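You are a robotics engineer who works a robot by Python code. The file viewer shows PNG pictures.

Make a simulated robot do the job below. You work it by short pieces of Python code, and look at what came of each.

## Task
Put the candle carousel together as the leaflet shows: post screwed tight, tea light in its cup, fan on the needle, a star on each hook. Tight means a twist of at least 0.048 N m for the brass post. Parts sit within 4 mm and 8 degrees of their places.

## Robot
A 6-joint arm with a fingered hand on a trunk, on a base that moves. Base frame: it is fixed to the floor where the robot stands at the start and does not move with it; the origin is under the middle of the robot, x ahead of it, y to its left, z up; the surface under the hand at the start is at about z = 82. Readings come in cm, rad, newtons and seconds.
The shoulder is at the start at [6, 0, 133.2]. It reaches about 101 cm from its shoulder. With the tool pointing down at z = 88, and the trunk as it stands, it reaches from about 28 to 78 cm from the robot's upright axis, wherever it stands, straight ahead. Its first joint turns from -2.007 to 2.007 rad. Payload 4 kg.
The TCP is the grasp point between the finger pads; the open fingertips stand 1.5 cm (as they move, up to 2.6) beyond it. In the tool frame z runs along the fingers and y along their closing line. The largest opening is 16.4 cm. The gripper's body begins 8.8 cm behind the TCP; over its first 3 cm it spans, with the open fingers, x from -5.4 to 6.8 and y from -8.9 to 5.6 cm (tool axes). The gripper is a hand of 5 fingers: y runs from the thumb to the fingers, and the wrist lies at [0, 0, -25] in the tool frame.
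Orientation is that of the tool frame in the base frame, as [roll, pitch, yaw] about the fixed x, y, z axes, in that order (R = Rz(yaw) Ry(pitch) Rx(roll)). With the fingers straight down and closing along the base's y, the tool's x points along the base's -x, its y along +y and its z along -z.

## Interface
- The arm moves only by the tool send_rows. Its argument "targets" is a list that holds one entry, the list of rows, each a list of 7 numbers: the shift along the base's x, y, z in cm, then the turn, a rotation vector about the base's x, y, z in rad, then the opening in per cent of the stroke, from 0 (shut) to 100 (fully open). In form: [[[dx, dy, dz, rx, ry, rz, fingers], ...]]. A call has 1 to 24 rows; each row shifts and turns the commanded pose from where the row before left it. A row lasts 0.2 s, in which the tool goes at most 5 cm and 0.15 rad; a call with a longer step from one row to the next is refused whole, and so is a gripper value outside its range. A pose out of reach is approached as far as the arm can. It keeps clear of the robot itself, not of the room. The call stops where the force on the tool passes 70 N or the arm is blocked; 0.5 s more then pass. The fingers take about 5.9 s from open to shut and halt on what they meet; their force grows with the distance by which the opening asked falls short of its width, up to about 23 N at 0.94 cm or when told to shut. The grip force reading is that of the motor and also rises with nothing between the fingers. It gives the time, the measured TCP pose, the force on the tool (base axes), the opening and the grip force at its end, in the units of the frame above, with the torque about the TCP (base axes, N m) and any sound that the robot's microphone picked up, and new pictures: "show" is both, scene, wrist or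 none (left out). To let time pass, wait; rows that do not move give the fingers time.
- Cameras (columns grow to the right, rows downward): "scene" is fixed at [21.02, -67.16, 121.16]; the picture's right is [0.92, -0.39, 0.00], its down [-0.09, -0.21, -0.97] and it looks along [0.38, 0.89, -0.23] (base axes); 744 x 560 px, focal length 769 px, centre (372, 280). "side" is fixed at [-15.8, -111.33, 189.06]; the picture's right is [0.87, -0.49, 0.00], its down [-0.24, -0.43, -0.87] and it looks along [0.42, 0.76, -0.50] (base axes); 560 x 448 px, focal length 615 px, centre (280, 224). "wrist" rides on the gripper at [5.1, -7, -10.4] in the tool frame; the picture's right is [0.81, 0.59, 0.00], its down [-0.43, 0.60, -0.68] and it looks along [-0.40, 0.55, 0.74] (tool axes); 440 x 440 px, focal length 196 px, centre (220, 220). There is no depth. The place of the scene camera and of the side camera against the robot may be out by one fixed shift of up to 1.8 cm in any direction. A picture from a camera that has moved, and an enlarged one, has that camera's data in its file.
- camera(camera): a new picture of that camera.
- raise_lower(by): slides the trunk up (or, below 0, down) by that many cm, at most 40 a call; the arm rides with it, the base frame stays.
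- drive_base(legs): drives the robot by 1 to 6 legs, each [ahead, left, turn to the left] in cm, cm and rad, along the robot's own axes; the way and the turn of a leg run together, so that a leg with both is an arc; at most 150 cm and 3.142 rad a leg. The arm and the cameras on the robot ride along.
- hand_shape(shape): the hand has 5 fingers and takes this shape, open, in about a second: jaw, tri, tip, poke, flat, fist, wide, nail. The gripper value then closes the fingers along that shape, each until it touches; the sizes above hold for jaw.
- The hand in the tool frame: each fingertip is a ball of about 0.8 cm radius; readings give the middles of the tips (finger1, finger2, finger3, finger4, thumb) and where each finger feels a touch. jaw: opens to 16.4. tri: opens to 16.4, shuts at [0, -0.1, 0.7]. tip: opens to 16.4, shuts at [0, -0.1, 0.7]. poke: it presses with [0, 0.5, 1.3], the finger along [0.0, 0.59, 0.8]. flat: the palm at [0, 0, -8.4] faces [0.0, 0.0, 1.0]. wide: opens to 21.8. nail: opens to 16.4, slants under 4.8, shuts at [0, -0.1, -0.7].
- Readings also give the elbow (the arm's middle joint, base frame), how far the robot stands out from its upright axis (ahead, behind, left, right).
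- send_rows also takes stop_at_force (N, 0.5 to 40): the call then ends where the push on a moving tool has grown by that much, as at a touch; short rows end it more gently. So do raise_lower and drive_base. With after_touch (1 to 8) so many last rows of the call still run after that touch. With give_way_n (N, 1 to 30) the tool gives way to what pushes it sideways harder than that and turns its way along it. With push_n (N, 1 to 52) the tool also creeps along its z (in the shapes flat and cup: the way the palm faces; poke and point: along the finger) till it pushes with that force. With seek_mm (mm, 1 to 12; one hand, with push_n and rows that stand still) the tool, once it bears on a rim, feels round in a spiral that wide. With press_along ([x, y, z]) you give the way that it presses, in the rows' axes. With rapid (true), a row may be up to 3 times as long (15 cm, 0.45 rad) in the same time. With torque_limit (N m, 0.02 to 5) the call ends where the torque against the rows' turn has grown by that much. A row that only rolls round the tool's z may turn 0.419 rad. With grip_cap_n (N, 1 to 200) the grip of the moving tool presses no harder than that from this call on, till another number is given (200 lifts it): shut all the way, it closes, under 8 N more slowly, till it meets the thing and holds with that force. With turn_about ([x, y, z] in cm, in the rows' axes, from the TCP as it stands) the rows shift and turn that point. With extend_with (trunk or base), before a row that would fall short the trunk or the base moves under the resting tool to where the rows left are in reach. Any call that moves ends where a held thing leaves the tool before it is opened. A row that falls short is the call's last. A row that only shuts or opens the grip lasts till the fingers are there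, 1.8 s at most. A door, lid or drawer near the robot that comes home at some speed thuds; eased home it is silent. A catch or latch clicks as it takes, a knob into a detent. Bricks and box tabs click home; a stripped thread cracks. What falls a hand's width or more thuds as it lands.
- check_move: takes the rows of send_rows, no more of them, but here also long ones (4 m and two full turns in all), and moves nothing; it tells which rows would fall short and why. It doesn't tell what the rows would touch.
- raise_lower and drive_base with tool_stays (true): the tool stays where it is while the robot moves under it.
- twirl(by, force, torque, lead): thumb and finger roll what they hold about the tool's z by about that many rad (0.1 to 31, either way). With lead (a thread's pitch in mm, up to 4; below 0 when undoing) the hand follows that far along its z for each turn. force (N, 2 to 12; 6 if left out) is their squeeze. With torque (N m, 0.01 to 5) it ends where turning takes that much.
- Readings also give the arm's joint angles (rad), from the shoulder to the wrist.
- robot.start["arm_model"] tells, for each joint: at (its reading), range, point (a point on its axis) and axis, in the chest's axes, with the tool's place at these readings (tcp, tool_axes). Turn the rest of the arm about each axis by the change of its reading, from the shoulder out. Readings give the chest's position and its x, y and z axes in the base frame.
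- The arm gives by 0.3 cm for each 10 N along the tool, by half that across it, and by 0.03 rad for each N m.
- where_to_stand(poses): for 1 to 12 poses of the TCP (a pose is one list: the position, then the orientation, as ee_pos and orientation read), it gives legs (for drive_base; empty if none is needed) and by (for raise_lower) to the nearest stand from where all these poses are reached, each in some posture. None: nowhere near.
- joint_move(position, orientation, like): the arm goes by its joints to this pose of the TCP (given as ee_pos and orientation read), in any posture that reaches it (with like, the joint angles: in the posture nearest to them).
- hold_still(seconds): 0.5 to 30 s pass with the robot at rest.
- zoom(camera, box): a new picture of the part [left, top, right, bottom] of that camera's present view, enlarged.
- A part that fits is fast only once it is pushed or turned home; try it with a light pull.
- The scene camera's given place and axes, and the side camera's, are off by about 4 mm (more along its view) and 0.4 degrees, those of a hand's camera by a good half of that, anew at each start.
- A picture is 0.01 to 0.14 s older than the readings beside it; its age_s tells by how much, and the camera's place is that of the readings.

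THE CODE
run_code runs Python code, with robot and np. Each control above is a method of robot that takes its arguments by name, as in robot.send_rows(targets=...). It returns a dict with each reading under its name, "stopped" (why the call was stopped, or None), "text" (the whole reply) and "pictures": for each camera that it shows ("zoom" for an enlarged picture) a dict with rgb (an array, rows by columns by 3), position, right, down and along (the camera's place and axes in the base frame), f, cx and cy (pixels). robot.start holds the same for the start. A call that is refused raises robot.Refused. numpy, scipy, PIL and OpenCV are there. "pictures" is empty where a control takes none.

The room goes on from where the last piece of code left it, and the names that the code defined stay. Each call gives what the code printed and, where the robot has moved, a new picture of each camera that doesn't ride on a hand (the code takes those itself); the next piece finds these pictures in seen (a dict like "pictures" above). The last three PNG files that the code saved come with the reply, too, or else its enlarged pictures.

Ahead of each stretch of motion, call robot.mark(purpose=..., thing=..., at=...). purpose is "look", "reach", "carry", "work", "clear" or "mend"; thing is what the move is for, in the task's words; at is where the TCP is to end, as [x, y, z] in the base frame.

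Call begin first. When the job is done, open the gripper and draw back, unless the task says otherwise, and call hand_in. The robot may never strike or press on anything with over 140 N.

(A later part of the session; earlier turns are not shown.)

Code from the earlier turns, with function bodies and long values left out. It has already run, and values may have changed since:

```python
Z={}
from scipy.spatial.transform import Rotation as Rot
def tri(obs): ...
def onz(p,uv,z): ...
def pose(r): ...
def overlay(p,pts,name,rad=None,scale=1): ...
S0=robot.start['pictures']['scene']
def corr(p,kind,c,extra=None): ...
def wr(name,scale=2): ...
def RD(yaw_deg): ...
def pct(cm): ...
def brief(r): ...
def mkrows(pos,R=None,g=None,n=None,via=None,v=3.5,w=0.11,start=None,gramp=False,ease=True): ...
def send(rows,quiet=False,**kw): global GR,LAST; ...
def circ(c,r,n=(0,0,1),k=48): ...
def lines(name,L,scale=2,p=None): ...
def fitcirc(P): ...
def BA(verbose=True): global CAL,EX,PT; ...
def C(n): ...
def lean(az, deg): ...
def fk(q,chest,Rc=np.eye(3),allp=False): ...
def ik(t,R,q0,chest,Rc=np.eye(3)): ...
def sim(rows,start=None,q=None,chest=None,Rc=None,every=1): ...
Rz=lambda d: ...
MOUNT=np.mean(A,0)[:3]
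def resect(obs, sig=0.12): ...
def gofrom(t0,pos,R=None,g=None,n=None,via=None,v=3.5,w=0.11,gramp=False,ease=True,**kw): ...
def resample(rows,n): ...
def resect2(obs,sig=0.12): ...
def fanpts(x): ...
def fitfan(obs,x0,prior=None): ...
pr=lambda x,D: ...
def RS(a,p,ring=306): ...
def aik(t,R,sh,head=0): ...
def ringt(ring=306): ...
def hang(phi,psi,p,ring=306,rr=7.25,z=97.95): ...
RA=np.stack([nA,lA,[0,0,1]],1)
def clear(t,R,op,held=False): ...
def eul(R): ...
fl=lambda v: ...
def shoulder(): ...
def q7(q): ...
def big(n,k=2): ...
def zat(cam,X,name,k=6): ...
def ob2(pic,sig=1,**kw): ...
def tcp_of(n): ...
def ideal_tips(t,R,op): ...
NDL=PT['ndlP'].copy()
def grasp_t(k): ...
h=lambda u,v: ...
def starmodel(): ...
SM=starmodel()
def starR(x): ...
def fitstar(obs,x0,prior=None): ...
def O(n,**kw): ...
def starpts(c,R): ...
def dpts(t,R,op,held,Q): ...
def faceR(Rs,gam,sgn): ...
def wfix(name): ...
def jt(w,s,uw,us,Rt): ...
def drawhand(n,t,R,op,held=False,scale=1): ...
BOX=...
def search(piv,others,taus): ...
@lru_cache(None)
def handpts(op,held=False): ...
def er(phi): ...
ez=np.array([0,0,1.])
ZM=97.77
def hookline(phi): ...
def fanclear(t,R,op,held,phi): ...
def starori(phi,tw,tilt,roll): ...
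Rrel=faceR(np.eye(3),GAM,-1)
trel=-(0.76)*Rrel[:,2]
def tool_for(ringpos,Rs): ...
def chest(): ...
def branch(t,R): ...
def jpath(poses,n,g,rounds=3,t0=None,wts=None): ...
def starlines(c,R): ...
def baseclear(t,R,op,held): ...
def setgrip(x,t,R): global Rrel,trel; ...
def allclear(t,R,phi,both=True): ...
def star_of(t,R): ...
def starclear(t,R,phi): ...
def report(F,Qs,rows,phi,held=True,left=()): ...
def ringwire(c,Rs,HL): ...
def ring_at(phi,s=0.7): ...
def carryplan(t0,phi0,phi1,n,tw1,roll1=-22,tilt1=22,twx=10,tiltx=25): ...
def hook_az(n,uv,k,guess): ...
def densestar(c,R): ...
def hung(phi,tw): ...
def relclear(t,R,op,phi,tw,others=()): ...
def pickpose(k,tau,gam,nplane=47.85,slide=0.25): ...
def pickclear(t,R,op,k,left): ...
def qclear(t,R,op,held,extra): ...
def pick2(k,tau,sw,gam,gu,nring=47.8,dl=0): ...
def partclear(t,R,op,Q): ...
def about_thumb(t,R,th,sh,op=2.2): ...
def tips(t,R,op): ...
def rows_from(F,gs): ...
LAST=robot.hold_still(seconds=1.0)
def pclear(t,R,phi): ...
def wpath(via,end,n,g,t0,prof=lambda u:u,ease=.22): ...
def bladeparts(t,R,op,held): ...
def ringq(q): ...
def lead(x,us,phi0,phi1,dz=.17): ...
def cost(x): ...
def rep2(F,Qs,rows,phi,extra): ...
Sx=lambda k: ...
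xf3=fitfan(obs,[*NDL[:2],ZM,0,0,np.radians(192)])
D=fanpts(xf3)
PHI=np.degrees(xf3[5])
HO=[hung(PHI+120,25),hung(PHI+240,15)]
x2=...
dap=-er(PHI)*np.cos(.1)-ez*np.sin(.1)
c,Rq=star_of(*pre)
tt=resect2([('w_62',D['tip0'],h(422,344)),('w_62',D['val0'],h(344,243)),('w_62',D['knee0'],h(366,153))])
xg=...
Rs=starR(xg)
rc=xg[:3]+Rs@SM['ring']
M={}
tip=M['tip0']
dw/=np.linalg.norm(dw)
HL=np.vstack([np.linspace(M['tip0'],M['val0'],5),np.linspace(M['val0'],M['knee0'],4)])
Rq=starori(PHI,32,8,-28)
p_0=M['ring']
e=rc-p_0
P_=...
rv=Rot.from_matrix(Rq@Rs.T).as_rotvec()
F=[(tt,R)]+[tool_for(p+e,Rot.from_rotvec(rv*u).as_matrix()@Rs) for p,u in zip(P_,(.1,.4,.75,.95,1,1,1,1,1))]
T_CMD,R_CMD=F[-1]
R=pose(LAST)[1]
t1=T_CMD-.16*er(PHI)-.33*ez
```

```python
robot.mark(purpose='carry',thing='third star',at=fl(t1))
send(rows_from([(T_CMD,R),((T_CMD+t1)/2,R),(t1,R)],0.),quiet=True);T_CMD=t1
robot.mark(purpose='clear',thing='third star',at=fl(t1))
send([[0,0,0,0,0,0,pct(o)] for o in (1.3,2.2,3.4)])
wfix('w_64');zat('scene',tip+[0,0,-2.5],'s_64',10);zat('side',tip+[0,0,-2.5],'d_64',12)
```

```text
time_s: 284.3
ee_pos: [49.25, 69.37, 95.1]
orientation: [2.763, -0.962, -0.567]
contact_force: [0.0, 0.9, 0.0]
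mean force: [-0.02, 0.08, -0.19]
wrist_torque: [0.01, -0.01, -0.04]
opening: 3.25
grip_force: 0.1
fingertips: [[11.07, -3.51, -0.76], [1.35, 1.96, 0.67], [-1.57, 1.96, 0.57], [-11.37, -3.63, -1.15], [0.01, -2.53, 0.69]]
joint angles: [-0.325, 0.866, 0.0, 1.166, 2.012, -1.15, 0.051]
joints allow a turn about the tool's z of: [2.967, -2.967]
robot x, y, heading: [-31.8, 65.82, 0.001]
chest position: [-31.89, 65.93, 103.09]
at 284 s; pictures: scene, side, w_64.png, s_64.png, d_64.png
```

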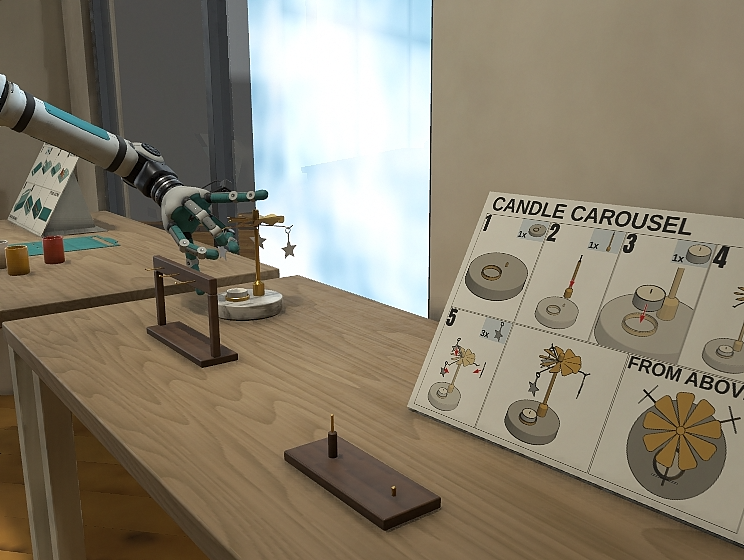

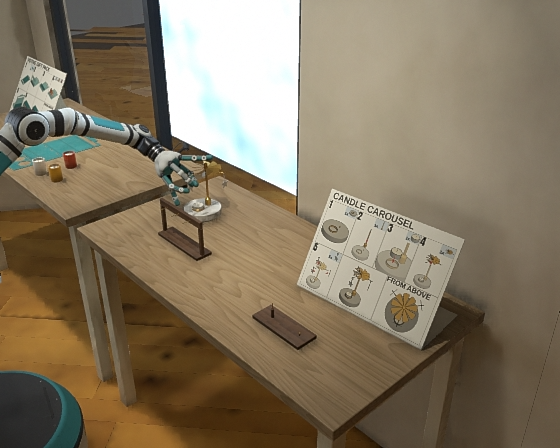

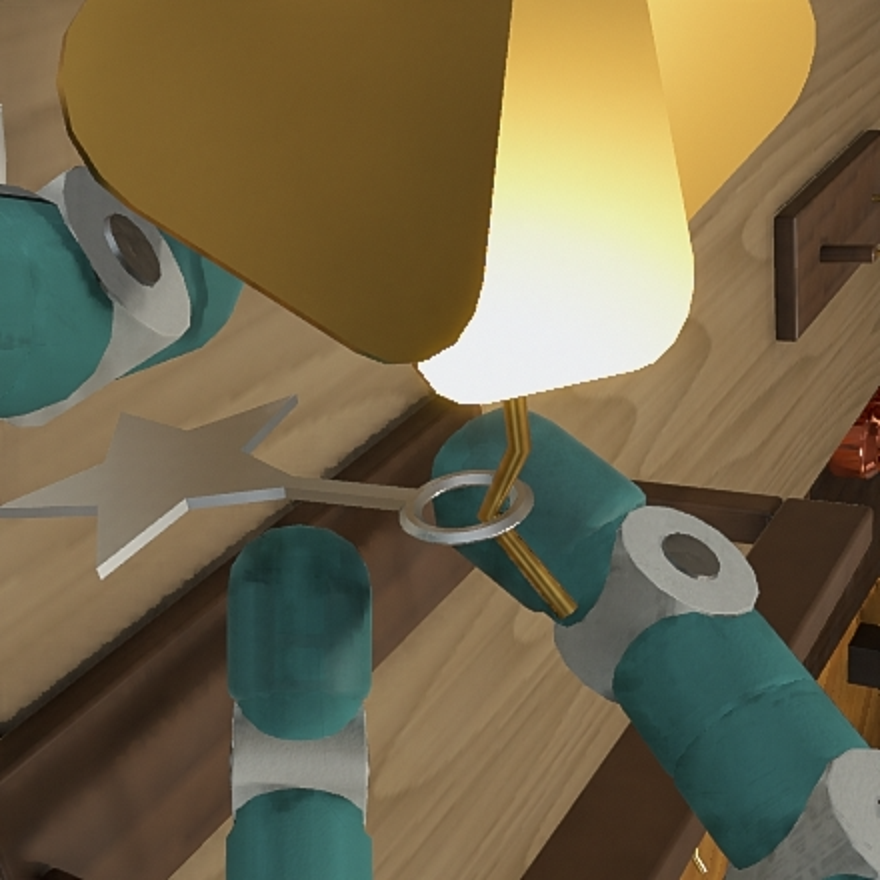

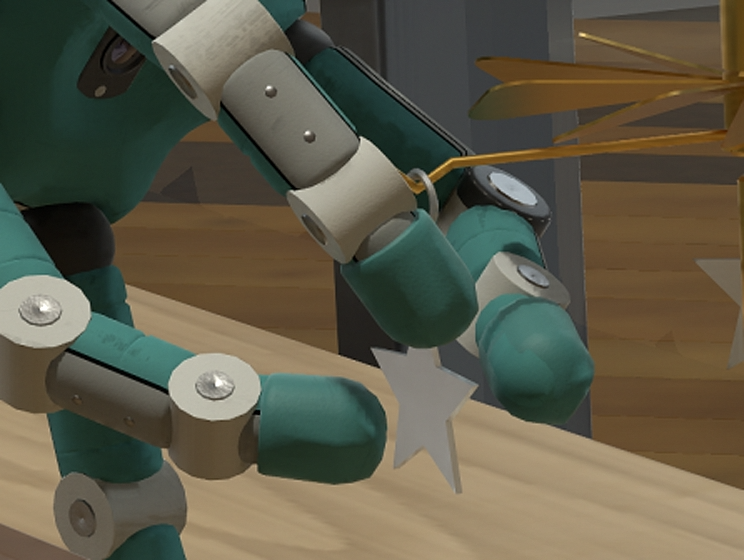

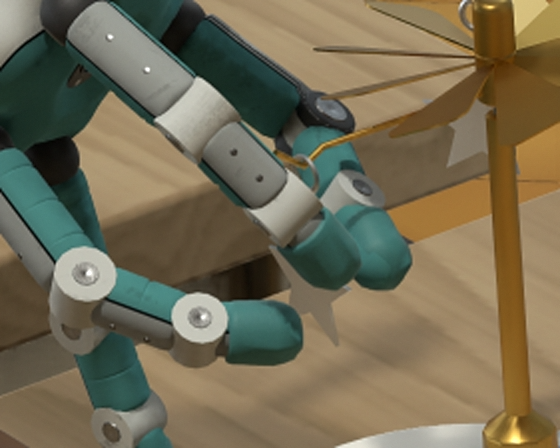

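```python
P=Z['w_64'];EX[tuple(np.round(P['position'],2))]=np.r_[T_CMD+R@MOUNT-P['position'],0,0,0]
x3=fitstar(O('w_64',ring=(467,507),Rm=(297,400),Lm=(100,575),nULm=(188,502))+O('s_64',L=(373,347),R=(472,386),BL=(394,469),BR=(456,493),nB=(424,447))+O('d_64',Rm=(350,290),BRm=(337,346),Lm=(272,250)),np.r_[M['val0']-[0,0,4.1],PHI-180+10,0,0])
print('twist3',x3[3]-(PHI-180))
LAST=robot.hold_still(seconds=1.0)
wfix('w_65');zat('scene',NDL+[0,0,-2.5],'s_65',6.5);zat('scene',tip+[0,0,-2.5],'s_65b',10)
```

```text
star [49.35  70.137 93.915 16.938 -0.578  2.501] max resid 0.097
twist3 5.085810424593397
at 285 s; pictures: scene, side, w_65.png, s_65.png, s_65b.png
```

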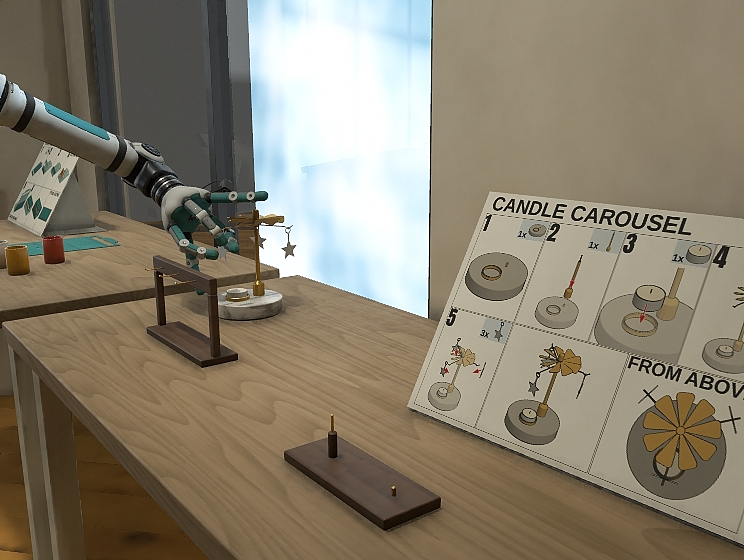

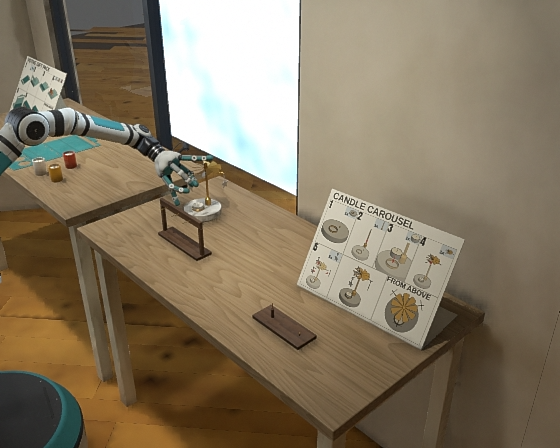

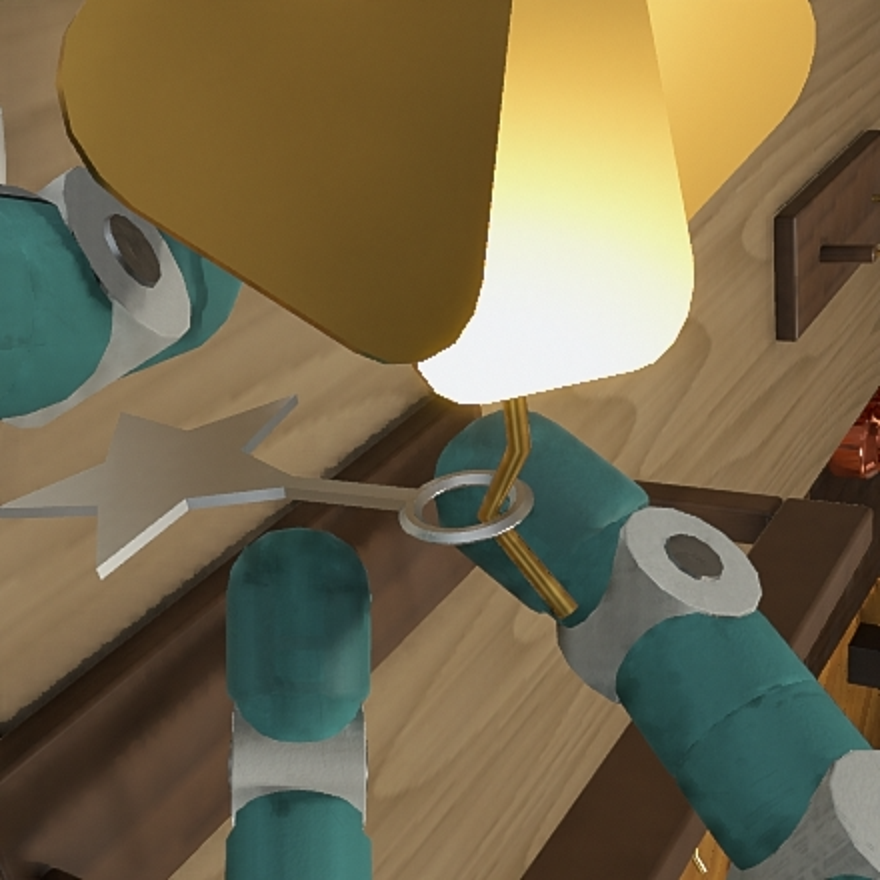

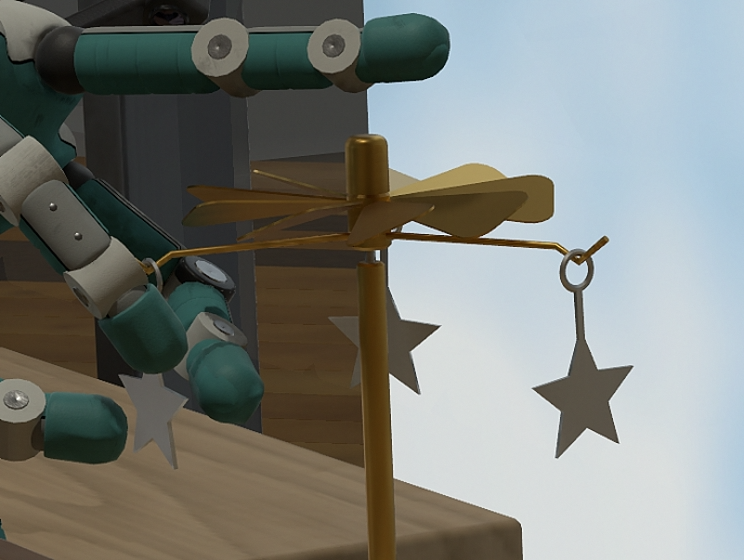

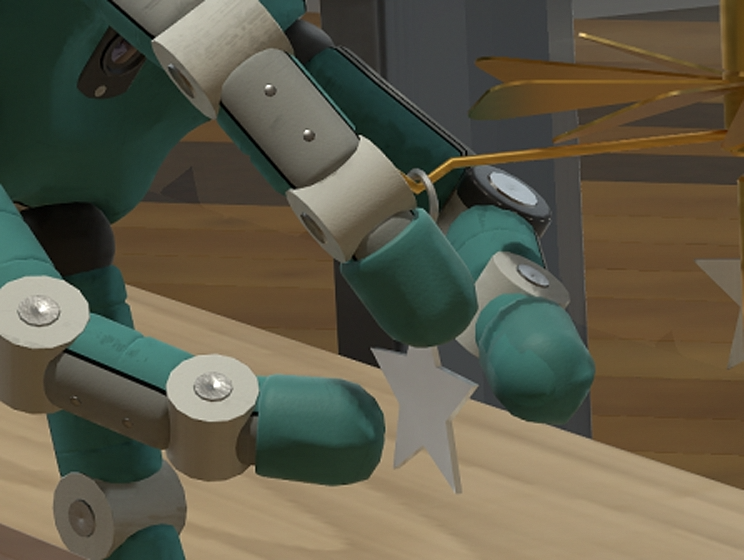

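```python
HL=np.vstack([np.linspace(M['tip0'],M['val0'],5),np.linspace(M['val0'],M['knee0'],4)])-[0,0,.08]
S3h=densestar(x3[:3],starR(x3));res=[]
def cl3(t,R,op): return np.r_[dpts(t,R,op,False,S3h),dpts(t,R,op,False,HL),fanclear(t-[0,0,.1],R,op,False,PHI),dpts(t,R,op,False,np.vstack(HO)),clear(t,R,op)[0],baseclear(t,R,op,False)]
for op in (4.2,5.):
  for da in range(0,40,5):
    for el in (-.2,-.1,0,.1,.2):
        d=er(PHI-90+da)*np.cos(el)+ez*np.sin(el)
        cs=np.array([cl3(T_CMD+s*d,R,op) for s in (.5,1.,2,3,4,5,6.5)])
        res.append((round(float(cs.min()),2),op,da,el,np.round(cs.min(0),2)))
res.sort(key=lambda a:-a[0])
for r in res[:8]: print(r)
print(R)
```

```text
(1.4, 5.0, 25, -0.2, array([1.41, 1.4 , 1.56, 1.58, 1.48, 4.4 , 6.43, 1.68]))
(1.32, 5.0, 25, -0.1, array([1.32, 1.35, 1.53, 1.92, 1.42, 4.41, 6.43, 1.99]))
(1.25, 5.0, 25, 0, array([1.25, 1.29, 1.49, 2.03, 1.37, 4.43, 6.44, 2.01]))
(1.24, 5.0, 20, -0.2, array([1.38, 1.24, 1.55, 1.53, 1.31, 4.36, 6.47, 1.68]))
(1.22, 5.0, 25, 0.1, array([1.22, 1.25, 1.46, 2.08, 1.32, 4.45, 6.44, 2.02]))
(1.19, 5.0, 30, -0.2, array([1.19, 1.57, 1.56, 1.65, 1.64, 4.43, 6.39, 1.68]))
(1.18, 5.0, 20, -0.1, array([1.35, 1.18, 1.52, 1.89, 1.25, 4.37, 6.48, 1.97]))
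(1.15, 5.0, 25, 0.2, array([1.23, 1.15, 1.42, 2.12, 1.21, 4.46, 6.44, 2.04]))
[[ 0.482 -0.755  0.444]
 [-0.307 -0.621 -0.721]
 [ 0.82   0.211 -0.531]]
at 285 s; pictures: none, as the robot has not moved
```

```python
d=er(PHI-90+26)*np.cos(-.1)+ez*np.sin(-.1)
v=T_CMD+5.5*d;t2=T_CMD+9*er(PHI-90+28)+[0,0,1.5]
rows=mkrows(t2,R,pct(5.),12,[v],start=(T_CMD,R));p=T_CMD.copy()
for i,w in enumerate(rows):
    p=p+w[:3];print(np.round(cl3(p,R,min(5.,round(3.4+.5*(i+1),1))),1))
robot.mark(purpose='clear',thing='third star',at=fl(t2))
send(rows);T_CMD=t2
wr('w_66');zat('scene',NDL+[0,0,-2.5],'s_66',6.5);zat('side',NDL+[0,0,-2.5],'d_66',10)
```

```text
[1.5 1.4 1.3 2.  1.6 4.6 6.6 1.7]
[1.5 1.4 1.7 2.  1.5 4.6 6.6 2.2]
[1.4 1.4 2.2 1.9 1.4 4.8 6.8 2.8]
[1.2 1.5 2.5 1.9 1.5 5.2 7.1 2.7]
[1.4 1.8 2.6 2.  1.9 5.7 7.5 2.7]
[2.  2.4 2.7 2.3 2.4 6.2 7.8 2.7]
[2.6 3.  3.  3.  3.  6.8 8.1 2.8]
[3.4 3.6 3.4 3.8 3.6 7.4 8.5 3.2]
[4.2 4.4 4.  4.8 4.3 8.  8.8 3.6]
[5.  5.1 4.6 5.7 5.1 8.6 9.1 4.1]
[5.4 5.5 5.  6.3 5.5 9.  9.3 4.4]
[5.6 5.7 5.1 6.5 5.7 9.1 9.4 4.5]
time_s: 288.8
ee_pos: [43.47, 76.29, 96.53]
orientation: [2.763, -0.962, -0.567]
contact_force: [-1.0, -0.2, 0.1]
wrist_torque: [0.02, 0.02, 0.01]
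opening: 4.92
grip_force: 0.1
fingertips: [[11.11, -3.61, -0.95], [1.93, 2.69, 0.73], [-1.98, 2.63, 0.64], [-11.37, -3.63, -1.15], [-0.03, -3.29, 0.65]]
joint angles: [-0.454, 0.766, 0.0, 1.302, 2.039, -1.236, 0.14]
joints allow a turn about the tool's z of: [2.793, -3.142]
robot x, y, heading: [-31.8, 65.82, 0.001]
chest position: [-31.91, 65.96, 103.09]
at 289 s; pictures: scene, side, w_66.png, s_66.png, d_66.png
```

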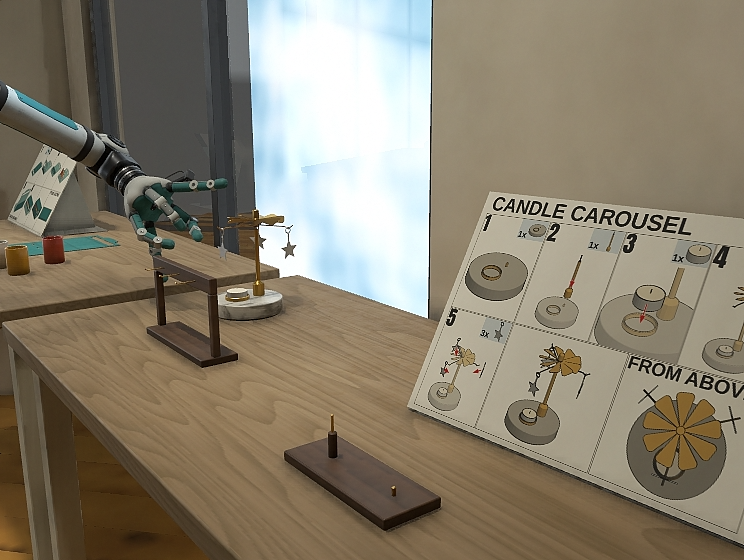

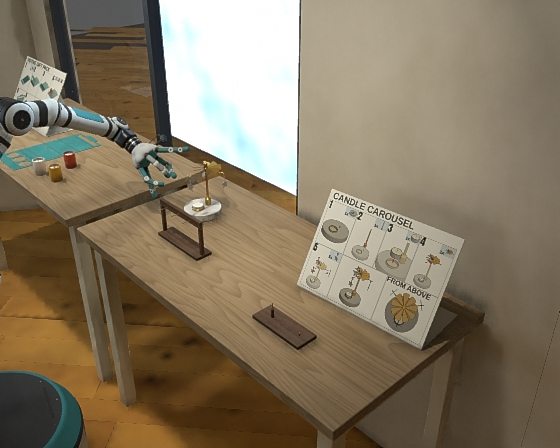

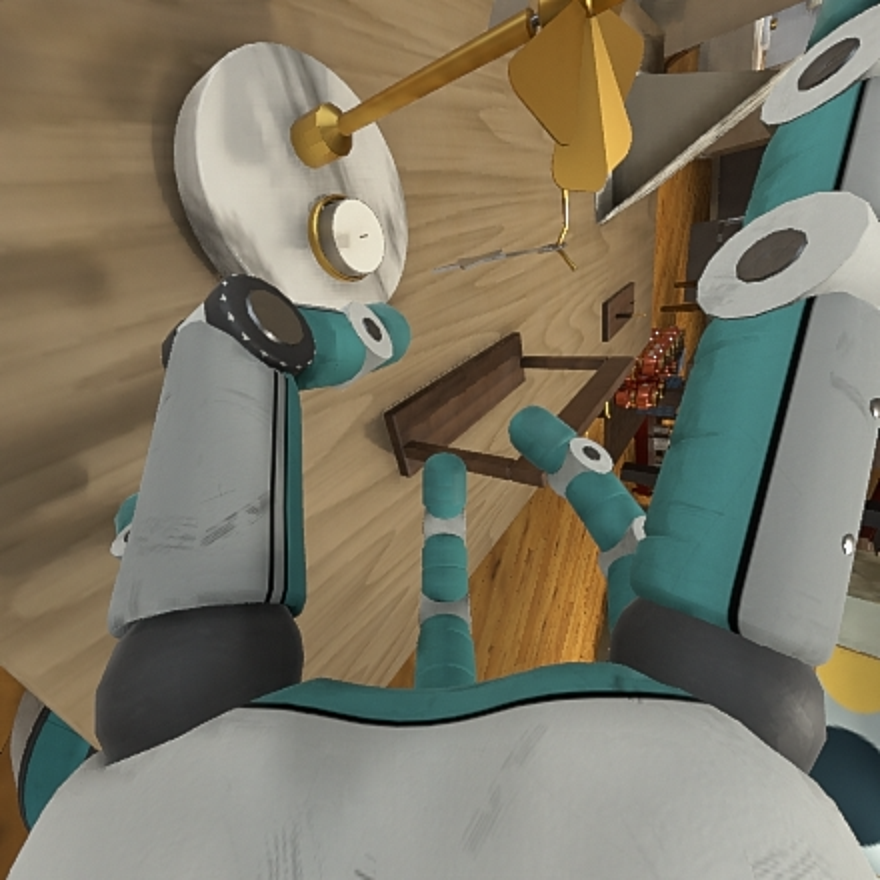

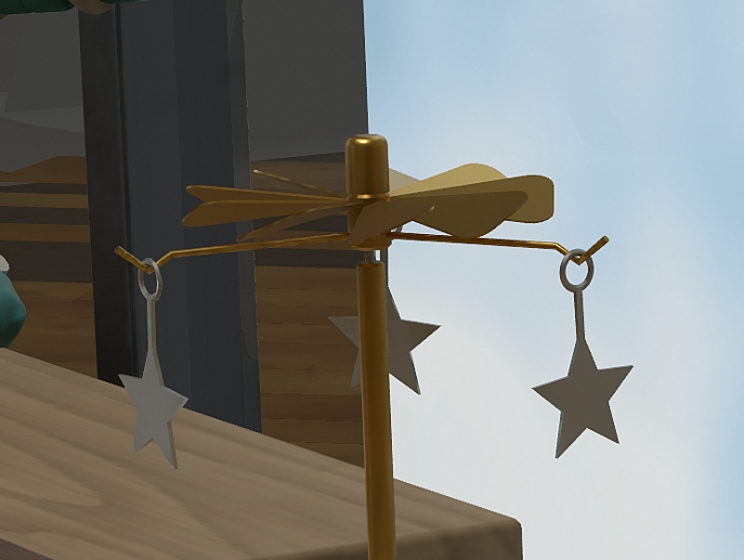

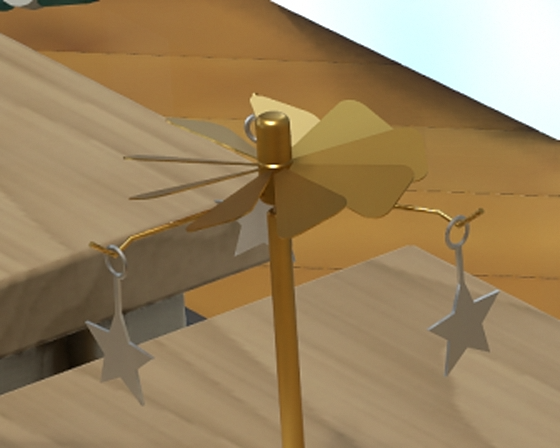

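```python
obs=[('s_66','tip0',(117,249)),('s_66','val0',(149,269)),('s_66','tip1',(606,240)),('s_66','val1',(579,261)),('s_66','top',(366,134)),('s_66','mouth',(371,248)),
     ('d_66','tip0',(91,244)),('d_66','tip1',(482,211)),('d_66','tip2',(256,96)),('d_66','top',(272,117))]
xf4=fitfan(obs,xf3);D=fanpts(xf4);PHI=np.degrees(xf4[5])
X3=fitstar(O('s_66',ring=(150,279),L=(120,374),R=(185,399),BL=(134,452),BR=(174,470),nB=(153,439))+O('d_66',ring=(116,261),Lm=(87,321),Rm=(153,357),BLm=(105,376),BRm=(142,404)),x3)
X2=fitstar(O('s_66',ring=(577,270),L=(532,388),R=(634,366),BL=(557,458),BR=(620,444),nB=(586,427))+O('d_66',ring=(457,232),Lm=(429,329),Rm=(498,290),BLm=(447,374),BRm=(490,351)),x2)
X1=fitstar(O('s_66',L=(328,318),R=(441,325),BL=(350,387),BR=(419,394))+O('d_66',ring=(258,127),Lm=(214,201),BLm=(234,254),BRm=(294,264)),np.r_[D['val2']-[0,0,4.03],PHI+60-19,0,0],prior=lambda x:np.array([x[4]*.05]))
for k,x in ((0,X3),(1,X2),(2,X1)): print(k,'twist',round((x[3]-PHI-120*k)%360-180,1),D['val%d'%k],x[:3]+starR(x)@[0,0,4.03-.09])
Z['s_leaf']=robot.zoom(camera='scene',box=[410,290,744,541])['pictures']['zoom'];big('s_leaf',1)
```

```text
fan [56.007 71.466 97.76 ] [ -0.954   0.373 192.408] resid [ 0.01 -0.02 -0.02  0.09 -0.01 -0.04 -0.02  0.08 -0.   -0.04 -0.02 -0.03  0.03  0.01  0.01  0.02  0.    0.04  0.02 -0.12]
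star [49.459 70.468 93.863 16.244 -1.158  3.609] max resid 0.118
star [ 60.708  66.669  93.905 471.926  -0.061  -2.186] max resid 0.058
star [58.027 78.096 93.816 51.158  0.21   1.295] max resid 0.111
0 twist 3.8 [49.366 70.004 97.728] [49.452 70.208 97.794]
1 twist -20.5 [60.593 66.444 97.714] [60.57  66.609 97.842]
2 twist 158.7 [58.061 77.945 97.539] [58.106 78.052 97.755]
at 289 s; pictures: s_leaf.png
```

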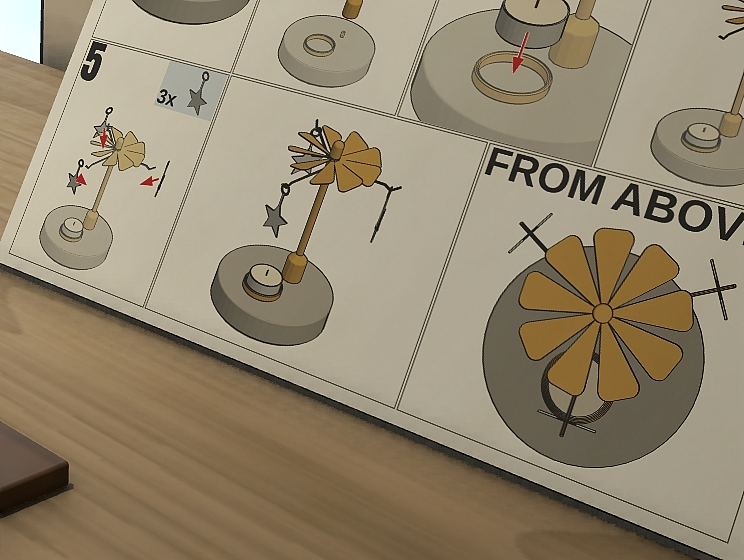

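```python
robot.mark(purpose='reach',thing='first star, to square it on its hook',at=fl(X1[:3]+starR(X1)@SM['Lm']))
LAST=robot.hand_shape(shape='poke');print(LAST['text'])
wr('w_67');zat('scene',T_CMD+[0,2,2],'s_67',4.5);zat('side',T_CMD+[0,2,2],'d_67',7)
```

```text
time_s: 290.4
ee_pos: [43.47, 76.29, 96.54]
orientation: [2.763, -0.962, -0.567]
contact_force: [0.3, -0.5, -0.3]
wrist_torque: [-0.03, 0.0, -0.03]
opening: 0.01
grip_force: 0.1
shape: poke
fingertips: [[2.4, -0.69, -2.75], [1.56, 2.05, -2.78], [-1.48, 1.98, -3.09], [-2.43, -0.83, -3.09], [-0.04, 0.18, 0.51]]
joint angles: [-0.454, 0.766, 0.0, 1.302, 2.039, -1.236, 0.14]
elbow: [-1.84, 77.63, 126.18]
trunk travel left (down, up): [-56.0, 43.0]
robot x, y, heading: [-31.8, 65.82, 0.001]
stands out: [80.7, 31.4, 34.7, 30.8]
chest position: [-31.91, 65.96, 103.09]
chest axes: [[1.0, -0.0005, -0.0019], [0.0005, 1.0, -0.0018], [0.0019, 0.0018, 1.0]]
at 290 s; pictures: scene, side, w_67.png, s_67.png, d_67.png
```

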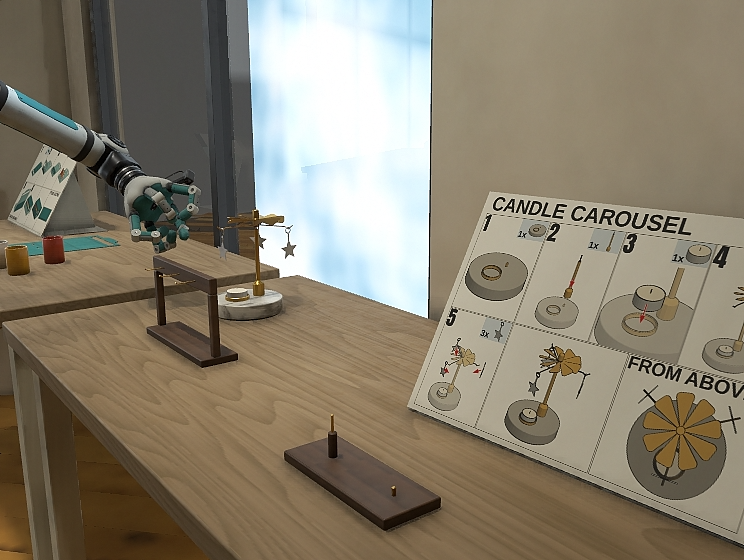

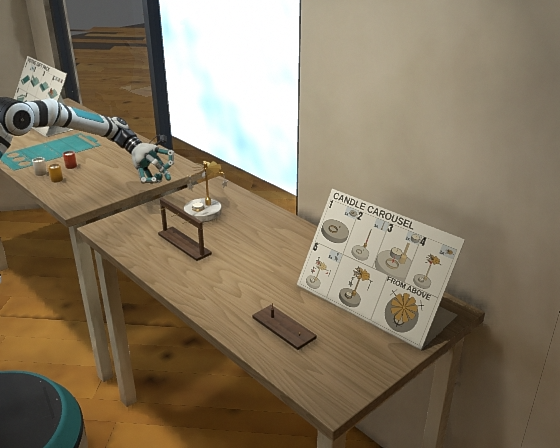

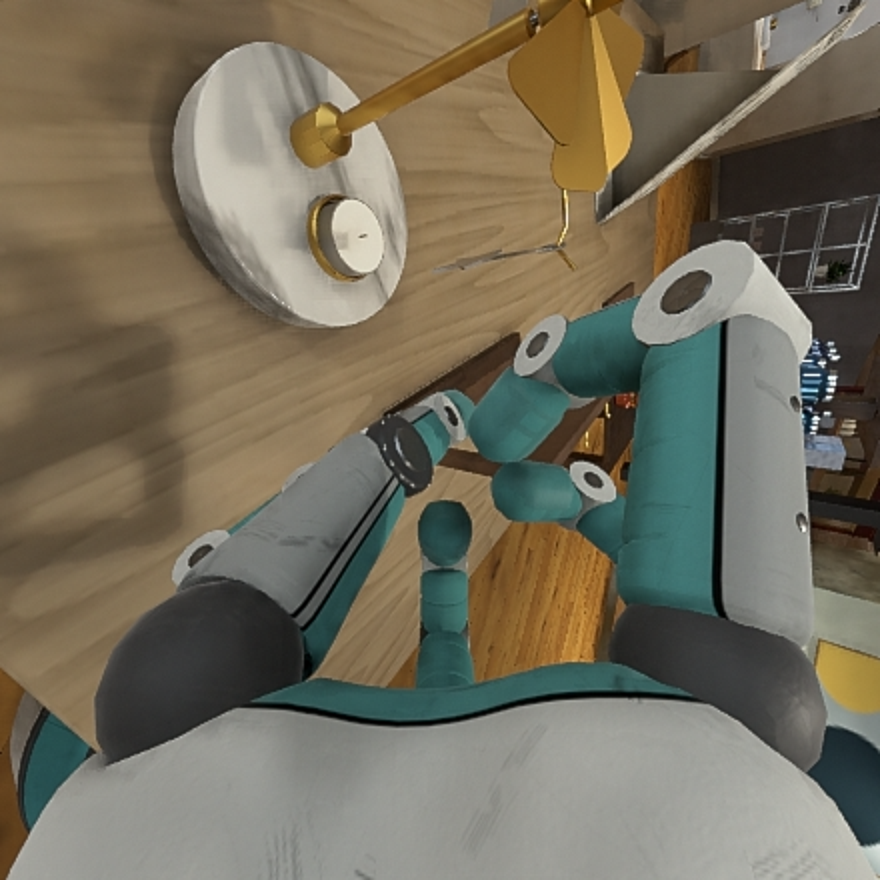

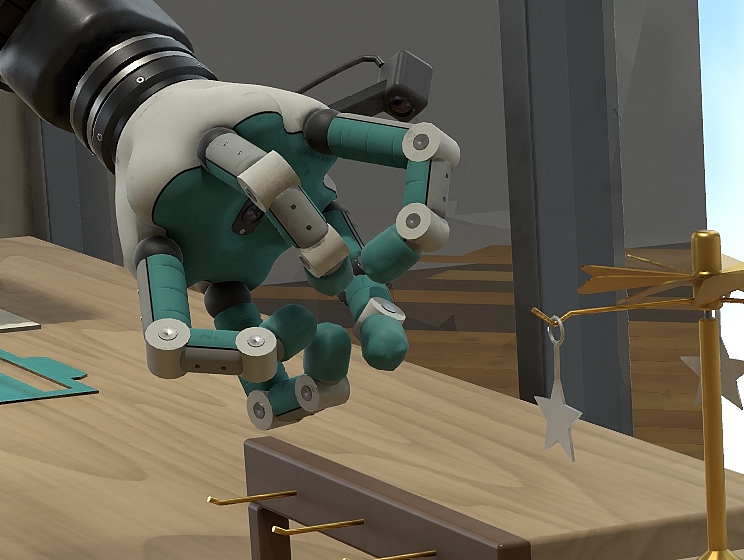

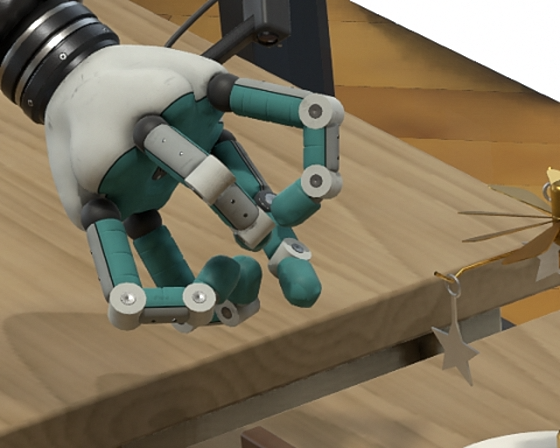

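```python
def pokepts():
    P=[]
    def chain(az,c):
        u=np.array([np.cos(np.radians(az)),np.sin(np.radians(az)),0]);rad=[.85,1.,1.1,1.0]
        for j,(a,b) in enumerate(zip(c[:-1],c[1:])):
            for s in np.linspace(0,1,6): q=np.array(a)*(1-s)+np.array(b)*s;P.append([*(u*q[0]+[0,0,q[1]]),rad[j]*(1-s)+rad[j+1]*s])
    chain(270,[(-.05,.62),(1.3,-1.15),(3.4,-3.95),(4.5,-8.5)])
    for az in (54,126,342,198): chain(az,[(2.5,-2.95),(4.7,-2.2),(7.2,-4.7),(4.5,-8.5)])
    return np.vstack([P,handpts(0,True)[90:]])
HP=pokepts();TH=HP[0,:3];R=pose(LAST)[1]
overlay(C('s_67'),HP[:90,:3]@R.T+T_CMD,'s_67_o.png',rad=None)
HK=np.vstack([hookline(PHI+k) for k in (0,120,240)]);SD=[densestar(x[:3],starR(x)) for x in (X1,X2,X3)]
def pkclear(t,R,skip=7):
    X=HP[:,:3]@R.T+t;rad=HP[:,3];rr=np.linalg.norm(X[:,:2]-NDL[:2],axis=1)
    bl=(np.hypot(np.maximum(rr-5.3,0),np.maximum(np.abs(X[:,2]-(ZM+1.3))-0.7,0))-rad).min();hb=(np.hypot(np.maximum(rr-.6,0),np.maximum(X[:,2]-(ZM+3.25),0))-rad).min()
    dd=lambda Q,i=0:(np.linalg.norm(X[i:,None]-Q[None],axis=2)-rad[i:,None]).min()-.1
    rack=min((np.linalg.norm(np.maximum(np.abs((X-c_)@RA)-h_,0),axis=1)-rad).min() for c_,h_ in BOX)
    return np.array([min(bl,hb),dd(HK),dd(np.vstack(SD),skip),rack,(X[:,2]-rad).min()-84.8])
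def nudge_pt(x,phi,out=0): return x[:3]+1.65*er(phi+90)+(.875+out)*er(phi)+.52*ez
def ori(az,el,roll):
    z=er(az)*np.cos(np.radians(el))-ez*np.sin(np.radians(el));x=ez-z*z[2];x/=np.linalg.norm(x);return np.stack([x,np.cross(z,x),z],1)@Rot.from_euler('z',roll,degrees=True).as_matrix()
qn=np.array(LAST['joint angles']);CAND={}
for nm,x,phi,azs in (('1',X1,PHI+240,range(-60,21,10)),('2',X2,PHI+120,range(-10,71,10))):
    res=[]
    for az in azs:
        for el in (0,10,20,30,40):
            for roll in range(-90,91,15):
                Rr=ori(az,el,roll);t=nudge_pt(x,phi)-Rr@TH
                try: q=aik(t,Rr,shoulder())
                except Exception: continue
                if q is None or not np.isfinite(q).all() or q[2]<.6: continue
                c_=pkclear(t,Rr);res.append((round(float(min(c_[[0,1,3,4]].min(),c_[2]+1.2)),2),az,el,roll,np.round(c_,1),np.round(q,2)))
    res.sort(key=lambda a:-a[0]);CAND[nm]=res
    for r in res[:14]: print(nm,r)
print(Rot.from_matrix(ori(-58.4,32,0).T@R).as_euler('ZYX',degrees=True))
```

```text
1 (2.64, -50, 10, -45, array([ 2.6,  2.8,  2. , 16.2,  3. ]), array([-0.46,  1.3 ,  0.63, -1.48,  1.29,  2.67]))
1 (2.51, -50, 10, 30, array([ 2.5,  2.9,  2. , 16.1,  2.9]), array([-0.46,  1.29,  0.63, -1.48,  1.29, -2.3 ]))
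1 (2.51, -50, 10, 90, array([ 2.5,  2.6,  1.8, 16.5,  3.7]), array([-0.46,  1.29,  0.63, -1.48,  1.29, -1.25]))
1 (2.41, -40, 0, 90, array([ 2.4,  2.8,  1.8, 15.4,  2.7]), array([-0.44,  1.17,  0.98, -1.82,  1.22, -0.95]))
1 (2.39, -50, 10, 15, array([ 2.4,  2.5,  2. , 16.7,  3.4]), array([-0.46,  1.3 ,  0.63, -1.48,  1.29, -2.56]))
1 (2.34, -40, 10, -45, array([ 2.3,  2.8,  2. , 15.2,  3. ]), array([-0.44,  1.1 ,  1.  , -1.63,  1.11,  2.86]))
1 (2.29, -40, 0, 15, array([ 2.3,  2.9,  2. , 15.6,  2.4]), array([-0.44,  1.17,  0.98, -1.82,  1.22, -2.26]))
1 (2.28, -50, 10, -60, array([ 2.3,  2.5,  2. , 16.8,  4. ]), array([-0.46,  1.29,  0.63, -1.48,  1.29,  2.41]))
1 (2.18, -40, 0, -60, array([ 2.2,  2.9,  2. , 15.8,  3. ]), array([-0.44,  1.17,  0.98, -1.82,  1.22,  2.72]))
1 (2.18, -40, 10, 30, array([ 2.2,  2.9,  1.9, 15.1,  2.9]), array([-0.44,  1.1 ,  1.  , -1.63,  1.11, -2.12]))
1 (2.12, -50, 10, -30, array([ 2.1,  2.9,  2. , 16.2,  2.4]), array([-0.46,  1.3 ,  0.63, -1.48,  1.29,  2.94]))
1 (2.03, -50, 10, 45, array([ 2. ,  2.8,  1.9, 16.2,  2.4]), array([-0.46,  1.29,  0.63, -1.48,  1.29, -2.04]))
1 (2.0, -30, 10, -45, array([ 2. ,  2.8,  2. , 14.5,  3. ]), array([-0.41,  0.98,  1.22, -1.83,  0.96,  3.01]))
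1 (1.99, -40, 0, -45, array([ 3. ,  2.9,  2. , 15.2,  2. ]), array([-0.44,  1.17,  0.98, -1.82,  1.22,  2.98]))
2 (-0.46, 40, 20, 0, array([-0.2, -0.5, -0.7,  3.4,  3.9]), array([ 0.2 ,  1.09,  0.9 ,  1.47,  0.83, -0.26]))
2 (-0.51, 40, 20, 60, array([-0.4, -0.5, -0.9,  3.4,  3.7]), array([0.2 , 1.09, 0.9 , 1.47, 0.83, 0.79]))
2 (-0.53, 40, 20, 15, array([-0.4, -0.5, -0.2,  3.4,  4.7]), array([0.2 , 1.09, 0.9 , 1.47, 0.83, 0.  ]))
2 (-0.59, 40, 20, -75, array([-0.5, -0.6, -0.7,  3.4,  6.2]), array([ 0.2 ,  1.09,  0.9 ,  1.47,  0.83, -1.57]))
2 (-0.6, -10, 30, -90, array([-0.6, -0.3, -0.5,  8.5,  7. ]), array([-0.08,  0.87,  1.19, -1.37,  0.22,  1.5 ]))
2 (-0.6, 40, 30, -75, array([-0.6, -0.6, -0.8,  7.7,  7.7]), array([ 0.18,  1.09,  0.79,  1.14,  0.82, -1.26]))
2 (-0.65, 0, 30, -90, array([-0.6, -0.6, -1. ,  7.3,  7. ]), array([-0.02,  0.85,  1.22, -0.75,  0.02,  0.76]))
2 (-0.65, 10, 20, -75, array([-0.7, -0.6, -1.2,  2.8,  6.2]), array([ 0.04,  0.87,  1.31,  2.44,  0.32, -2.28]))
2 (-0.65, 10, 20, 0, array([-0.6, -0.6,  0.1,  2.8,  3.9]), array([ 0.04,  0.87,  1.31,  2.44,  0.32, -0.97]))
2 (-0.68, 40, 30, 0, array([-0.7, -0.5, -0.8,  7.8,  5.3]), array([0.18, 1.09, 0.79, 1.14, 0.82, 0.05]))
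2 (-0.69, 0, 20, -75, array([-0.7, -0.4, -0.3,  3.1,  6.2]), array([-0.02,  0.86,  1.33, -3.07,  0.27, -2.94]))
2 (-0.7, 30, 20, -75, array([-0.6, -0.7, -0.9,  2.9,  6.2]), array([ 0.16,  0.98,  1.11,  1.67,  0.64, -1.71]))
2 (-0.7, 30, 20, 0, array([-0.4, -0.7, -0.6,  3. ,  3.9]), array([ 0.16,  0.98,  1.11,  1.67,  0.64, -0.4 ]))
2 (-0.72, 40, 20, 75, array([-0. , -0.7, -0.8,  3.5,  4.1]), array([0.2 , 1.09, 0.9 , 1.47, 0.83, 1.05]))
[-14.473  -0.086   0.061]
at 290 s; pictures: s_67_o.png
```

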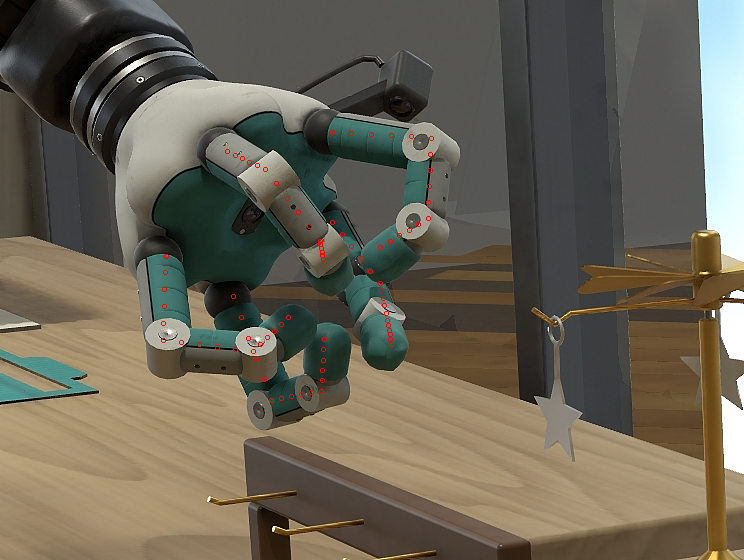

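```python
def nudge_in(x,phi,out=0,lat=1.65): return x[:3]+lat*er(phi-90)-(.875+out)*er(phi)+.52*ez
res=[]
for az in range(0,71,8):
    for el in (0,8,16,24,32):
        for roll in range(-180,180,12):
            Rr=ori(az,el,roll);t=nudge_in(X2,PHI+120,.8)-Rr@TH
            try: q=aik(t,Rr,shoulder())
            except Exception: continue
            if q is None or not np.isfinite(q).all() or q[2]<.55: continue
            c_=pkclear(t,Rr);res.append((round(float(min(c_[[0,1,3,4]].min(),c_[2]+.5)),2),az,el,roll,np.round(c_,1),np.round(q,2)))
res.sort(key=lambda a:-a[0])
for r in res[:12]: print('in',r)
res=[]
for az in range(50,121,10):
    for el in (0,10,20):
        b=max((round(float(min(c_[[0,1,3,4]].min(),c_[2]+.5)),2),roll,tuple(np.round(c_,1).tolist())) for roll in range(-90,91,10) for c_ in [pkclear(nudge_pt(X2,PHI+120)-ori(az,el,roll)@TH,ori(az,el,roll))])
        print('out',az,el,b,np.round(nudge_pt(X2,PHI+120)-25.6*ori(az,el,0)[:,2]))
Sc=corr(S0,'s',CAL)
print([np.round(onz(Sc,uv,82)) for uv in ((54,262),(18,273),(118,243),(95,230),(45,236),(5,322),(120,420),(410,408),(744,540),(335,455))])
```

```text
in (0.58, 56, 16, 84, array([0.6, 2.2, 1.6, 1.6, 4. ]), array([0.27, 1.19, 0.75, 1.41, 1.18, 1.17]))
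in (0.54, 56, 16, 36, array([0.5, 1.9, 1.7, 1.6, 3.4]), array([0.27, 1.19, 0.75, 1.41, 1.17, 0.33]))
in (0.35, 56, 16, 72, array([0.3, 1.9, 1.3, 1.6, 3.5]), array([0.27, 1.19, 0.75, 1.41, 1.17, 0.96]))
in (0.33, 48, 16, 84, array([0.3, 1. , 0.5, 1.1, 4. ]), array([0.25, 1.06, 1.  , 1.53, 1.02, 1.06]))
in (0.29, 56, 16, 48, array([0.3, 1.6, 1.6, 1.6, 3.1]), array([0.27, 1.19, 0.75, 1.41, 1.17, 0.54]))
in (0.27, 56, 16, 60, array([0.3, 1.6, 1.2, 1.6, 3.1]), array([0.27, 1.19, 0.75, 1.41, 1.17, 0.75]))
in (0.23, 56, 16, 24, array([0.2, 2.1, 2. , 1.6, 4. ]), array([0.27, 1.19, 0.75, 1.41, 1.17, 0.12]))
in (0.13, 56, 24, 84, array([0.1, 1.8, 1.4, 5.1, 5. ]), array([0.25, 1.17, 0.71, 1.24, 1.14, 1.31]))
in (0.12, 48, 16, 36, array([0.1, 2.1, 1.8, 1.1, 3.4]), array([0.25, 1.06, 1.01, 1.53, 1.02, 0.22]))
in (0.11, 48, 16, 24, array([0.1, 2.2, 2.1, 1.1, 4. ]), array([0.25, 1.06, 1.01, 1.53, 1.02, 0.01]))
in (0.07, 48, 16, 72, array([0.1, 1.7, 0.5, 1.1, 3.5]), array([0.25, 1.06, 1.  , 1.53, 1.02, 0.85]))
in (0.06, 40, 16, 84, array([ 0.1,  0.1, -0.4,  1.1,  4. ]), array([0.22, 0.96, 1.18, 1.68, 0.88, 0.95]))
out 50 0 (-1.03, 90, (0.6, 0.8, 0.0, -1.0, 2.8)) [46. 48. 94.]
out 50 10 (0.12, 80, (0.8, 0.1, -0.2, 0.6, 3.1)) [46. 48. 99.]
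out 50 20 (-0.28, 30, (-0.3, -0.1, -0.6, 4.5, 4.2)) [ 47.  49. 103.]
out 60 0 (0.69, 90, (0.7, 1.0, 0.2, 1.9, 2.8)) [50. 45. 94.]
out 60 10 (0.34, 80, (0.9, 0.3, 0.1, 3.1, 3.1)) [50. 45. 99.]
out 60 20 (-0.09, 30, (0.3, 0.2, -0.6, 6.2, 4.2)) [ 50.  46. 103.]
out 70 0 (0.98, 90, (1.3, 1.2, 0.5, 5.9, 2.8)) [54. 43. 94.]
out 70 10 (0.55, 60, (1.9, 0.5, 0.1, 6.6, 2.4)) [54. 43. 99.]
out 70 20 (0.16, 30, (1.1, 0.5, -0.3, 8.9, 4.2)) [ 54.  45. 103.]
out 80 0 (1.32, 90, (1.8, 1.4, 0.8, 10.3, 2.8)) [58. 42. 94.]
out 80 10 (0.87, 90, (1.2, 0.9, 0.9, 10.8, 3.8)) [58. 42. 99.]
out 80 20 (0.47, 30, (1.8, 0.8, -0.0, 12.4, 4.2)) [ 58.  43. 103.]
out 90 0 (1.65, 90, (2.3, 1.6, 1.2, 14.8, 2.8)) [63. 42. 94.]
out 90 10 (1.22, -40, (1.2, 1.5, 0.9, 11.2, 2.8)) [63. 42. 99.]
out 90 20 (0.81, 30, (2.4, 1.0, 0.3, 16.2, 4.2)) [ 63.  43. 103.]
out 100 0 (1.88, 90, (3.0, 1.9, 1.7, 16.6, 2.8)) [67. 42. 94.]
out 100 10 (1.74, -40, (1.9, 1.7, 1.3, 12.9, 2.8)) [67. 42. 99.]
out 100 20 (1.31, -40, (1.3, 1.4, 1.0, 13.2, 4.0)) [ 67.  43. 103.]
out 110 0 (2.08, 90, (3.6, 2.1, 1.9, 17.5, 2.8)) [71. 43. 94.]
out 110 10 (1.98, -40, (2.6, 2.0, 1.5, 15.0, 2.8)) [71. 43. 99.]
out 110 20 (1.49, -40, (2.0, 1.5, 1.3, 15.1, 4.0)) [ 71.  45. 103.]
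out 120 0 (2.28, 90, (3.8, 2.3, 1.9, 18.7, 2.8)) [75. 45. 94.]
out 120 10 (2.11, -40, (3.3, 2.1, 1.7, 17.3, 2.8)) [75. 45. 99.]
out 120 20 (1.64, 30, (2.9, 1.6, 1.3, 19.6, 4.2)) [ 75.  46. 103.]
[array([ 21., 135.,  82.]), array([ 14., 125.,  82.]), array([ 38., 155.,  82.]), array([ 34., 181.,  82.]), array([ 20., 176.,  82.]), array([12., 82., 82.]), array([27., 28., 82.]), array([61., 17., 82.]), array([ 75., -22.,  82.]), array([48.,  8., 82.])]
at 290 s; pictures: none, as the robot has not moved
```

```python
ph1=PHI+240
for a in [(-40,10,-45),(-42,13,-40),(-40,15,-40),(-45,12,-42)]:
    Rr=ori(*a);t=nudge_pt(X1,ph1,-.15)-Rr@TH;print(a,np.round(pkclear(t,Rr),1),np.round(branch(t,Rr),2))
Rn1=ori(-42,12,-42);pn1=(nudge_pt(X1,ph1,1.5)-Rn1@TH,Rn1)
rows,F,Qs=wpath([np.array([51,84.,95.8])],pn1,13,100.,T_CMD,ease=.3)
for f,q,w in zip(F[1:],Qs[1:],rows): print(np.round(f[0],1),np.round(q[3:],2),np.round(pkclear(*f,0),1),round(np.linalg.norm(w[:3]),1))
print(robot.check_move(targets=[rows])['text'])
```

```text
(-40, 10, -45) [ 2.2  2.8  1.9 15.1  3. ] [-0.44  1.1   0.    1.    1.5  -1.11 -0.28]
(-42, 13, -40) [ 1.8  2.8  1.9 15.1  3.1] [-0.44  1.11  0.    0.94  1.6  -1.12 -0.27]
(-40, 15, -40) [ 1.6  2.7  1.9 15.   3.3] [-0.43  1.07  0.    1.    1.61 -1.06 -0.27]
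(-45, 12, -42) [ 2.1  2.8  1.9 15.5  3.1] [-0.45  1.16  0.    0.85  1.62 -1.18 -0.34]
[43.8 76.4 96.7] [ 1.27  2.04 -1.24  0.12] [ 5.5  6.8  5.5 10.5  7.2] 0.2
[44.3 76.9 96.7] [ 1.26  2.02 -1.24  0.1 ] [ 5.4  6.9  5.4 10.9  7. ] 0.7
[45.1 77.7 96.6] [ 1.24  1.99 -1.23  0.07] [ 5.5  7.3  5.5 11.6  6.7] 1.1
[46.2 78.9 96.4] [ 1.22  1.94 -1.22  0.02] [ 5.8  7.9  6.  12.5  6.3] 1.6
[47.4 80.1 96.3] [ 1.18  1.9  -1.21 -0.03] [ 5.9  8.6  6.8 13.5  5.9] 1.8
[48.7 81.3 96.1] [ 1.14  1.85 -1.2  -0.08] [ 5.9  8.3  6.9 14.4  5.5] 1.8
[50.1 82.4 95.9] [ 1.09  1.8  -1.18 -0.13] [ 6.1  7.8  5.9 15.3  5.1] 1.8
[51.8 82.9 95.6] [ 1.04  1.75 -1.17 -0.18] [ 5.8  6.8  4.7 16.   4.6] 1.8
[53.5 82.7 95.2] [ 0.98  1.7  -1.16 -0.23] [ 5.1  5.5  3.2 16.3  4.1] 1.8
[54.9 82.2 94.9] [ 0.93  1.66 -1.15 -0.28] [ 4.3  4.5  1.9 16.4  3.6] 1.6
[55.9 81.7 94.6] [ 0.89  1.63 -1.15 -0.31] [ 3.8  3.8  1.1 16.5  3.3] 1.1
[56.5 81.4 94.5] [ 0.87  1.61 -1.14 -0.33] [ 3.5  3.2  0.8 16.7  3.1] 0.7
[56.7 81.3 94.4] [ 0.86  1.6  -1.14 -0.33] [ 3.4  3.   0.8 16.7  3.1] 0.2
every row is in reach
fingertips at the last pose, as now bent (base frame): [[56.1, 84.5, 96.1], [54.5, 82.4, 97.2], [52.6, 81.4, 95.1], [53.2, 82.9, 92.6], [56.8, 80.8, 94.3]]
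at 290 s; pictures: scene, side
```

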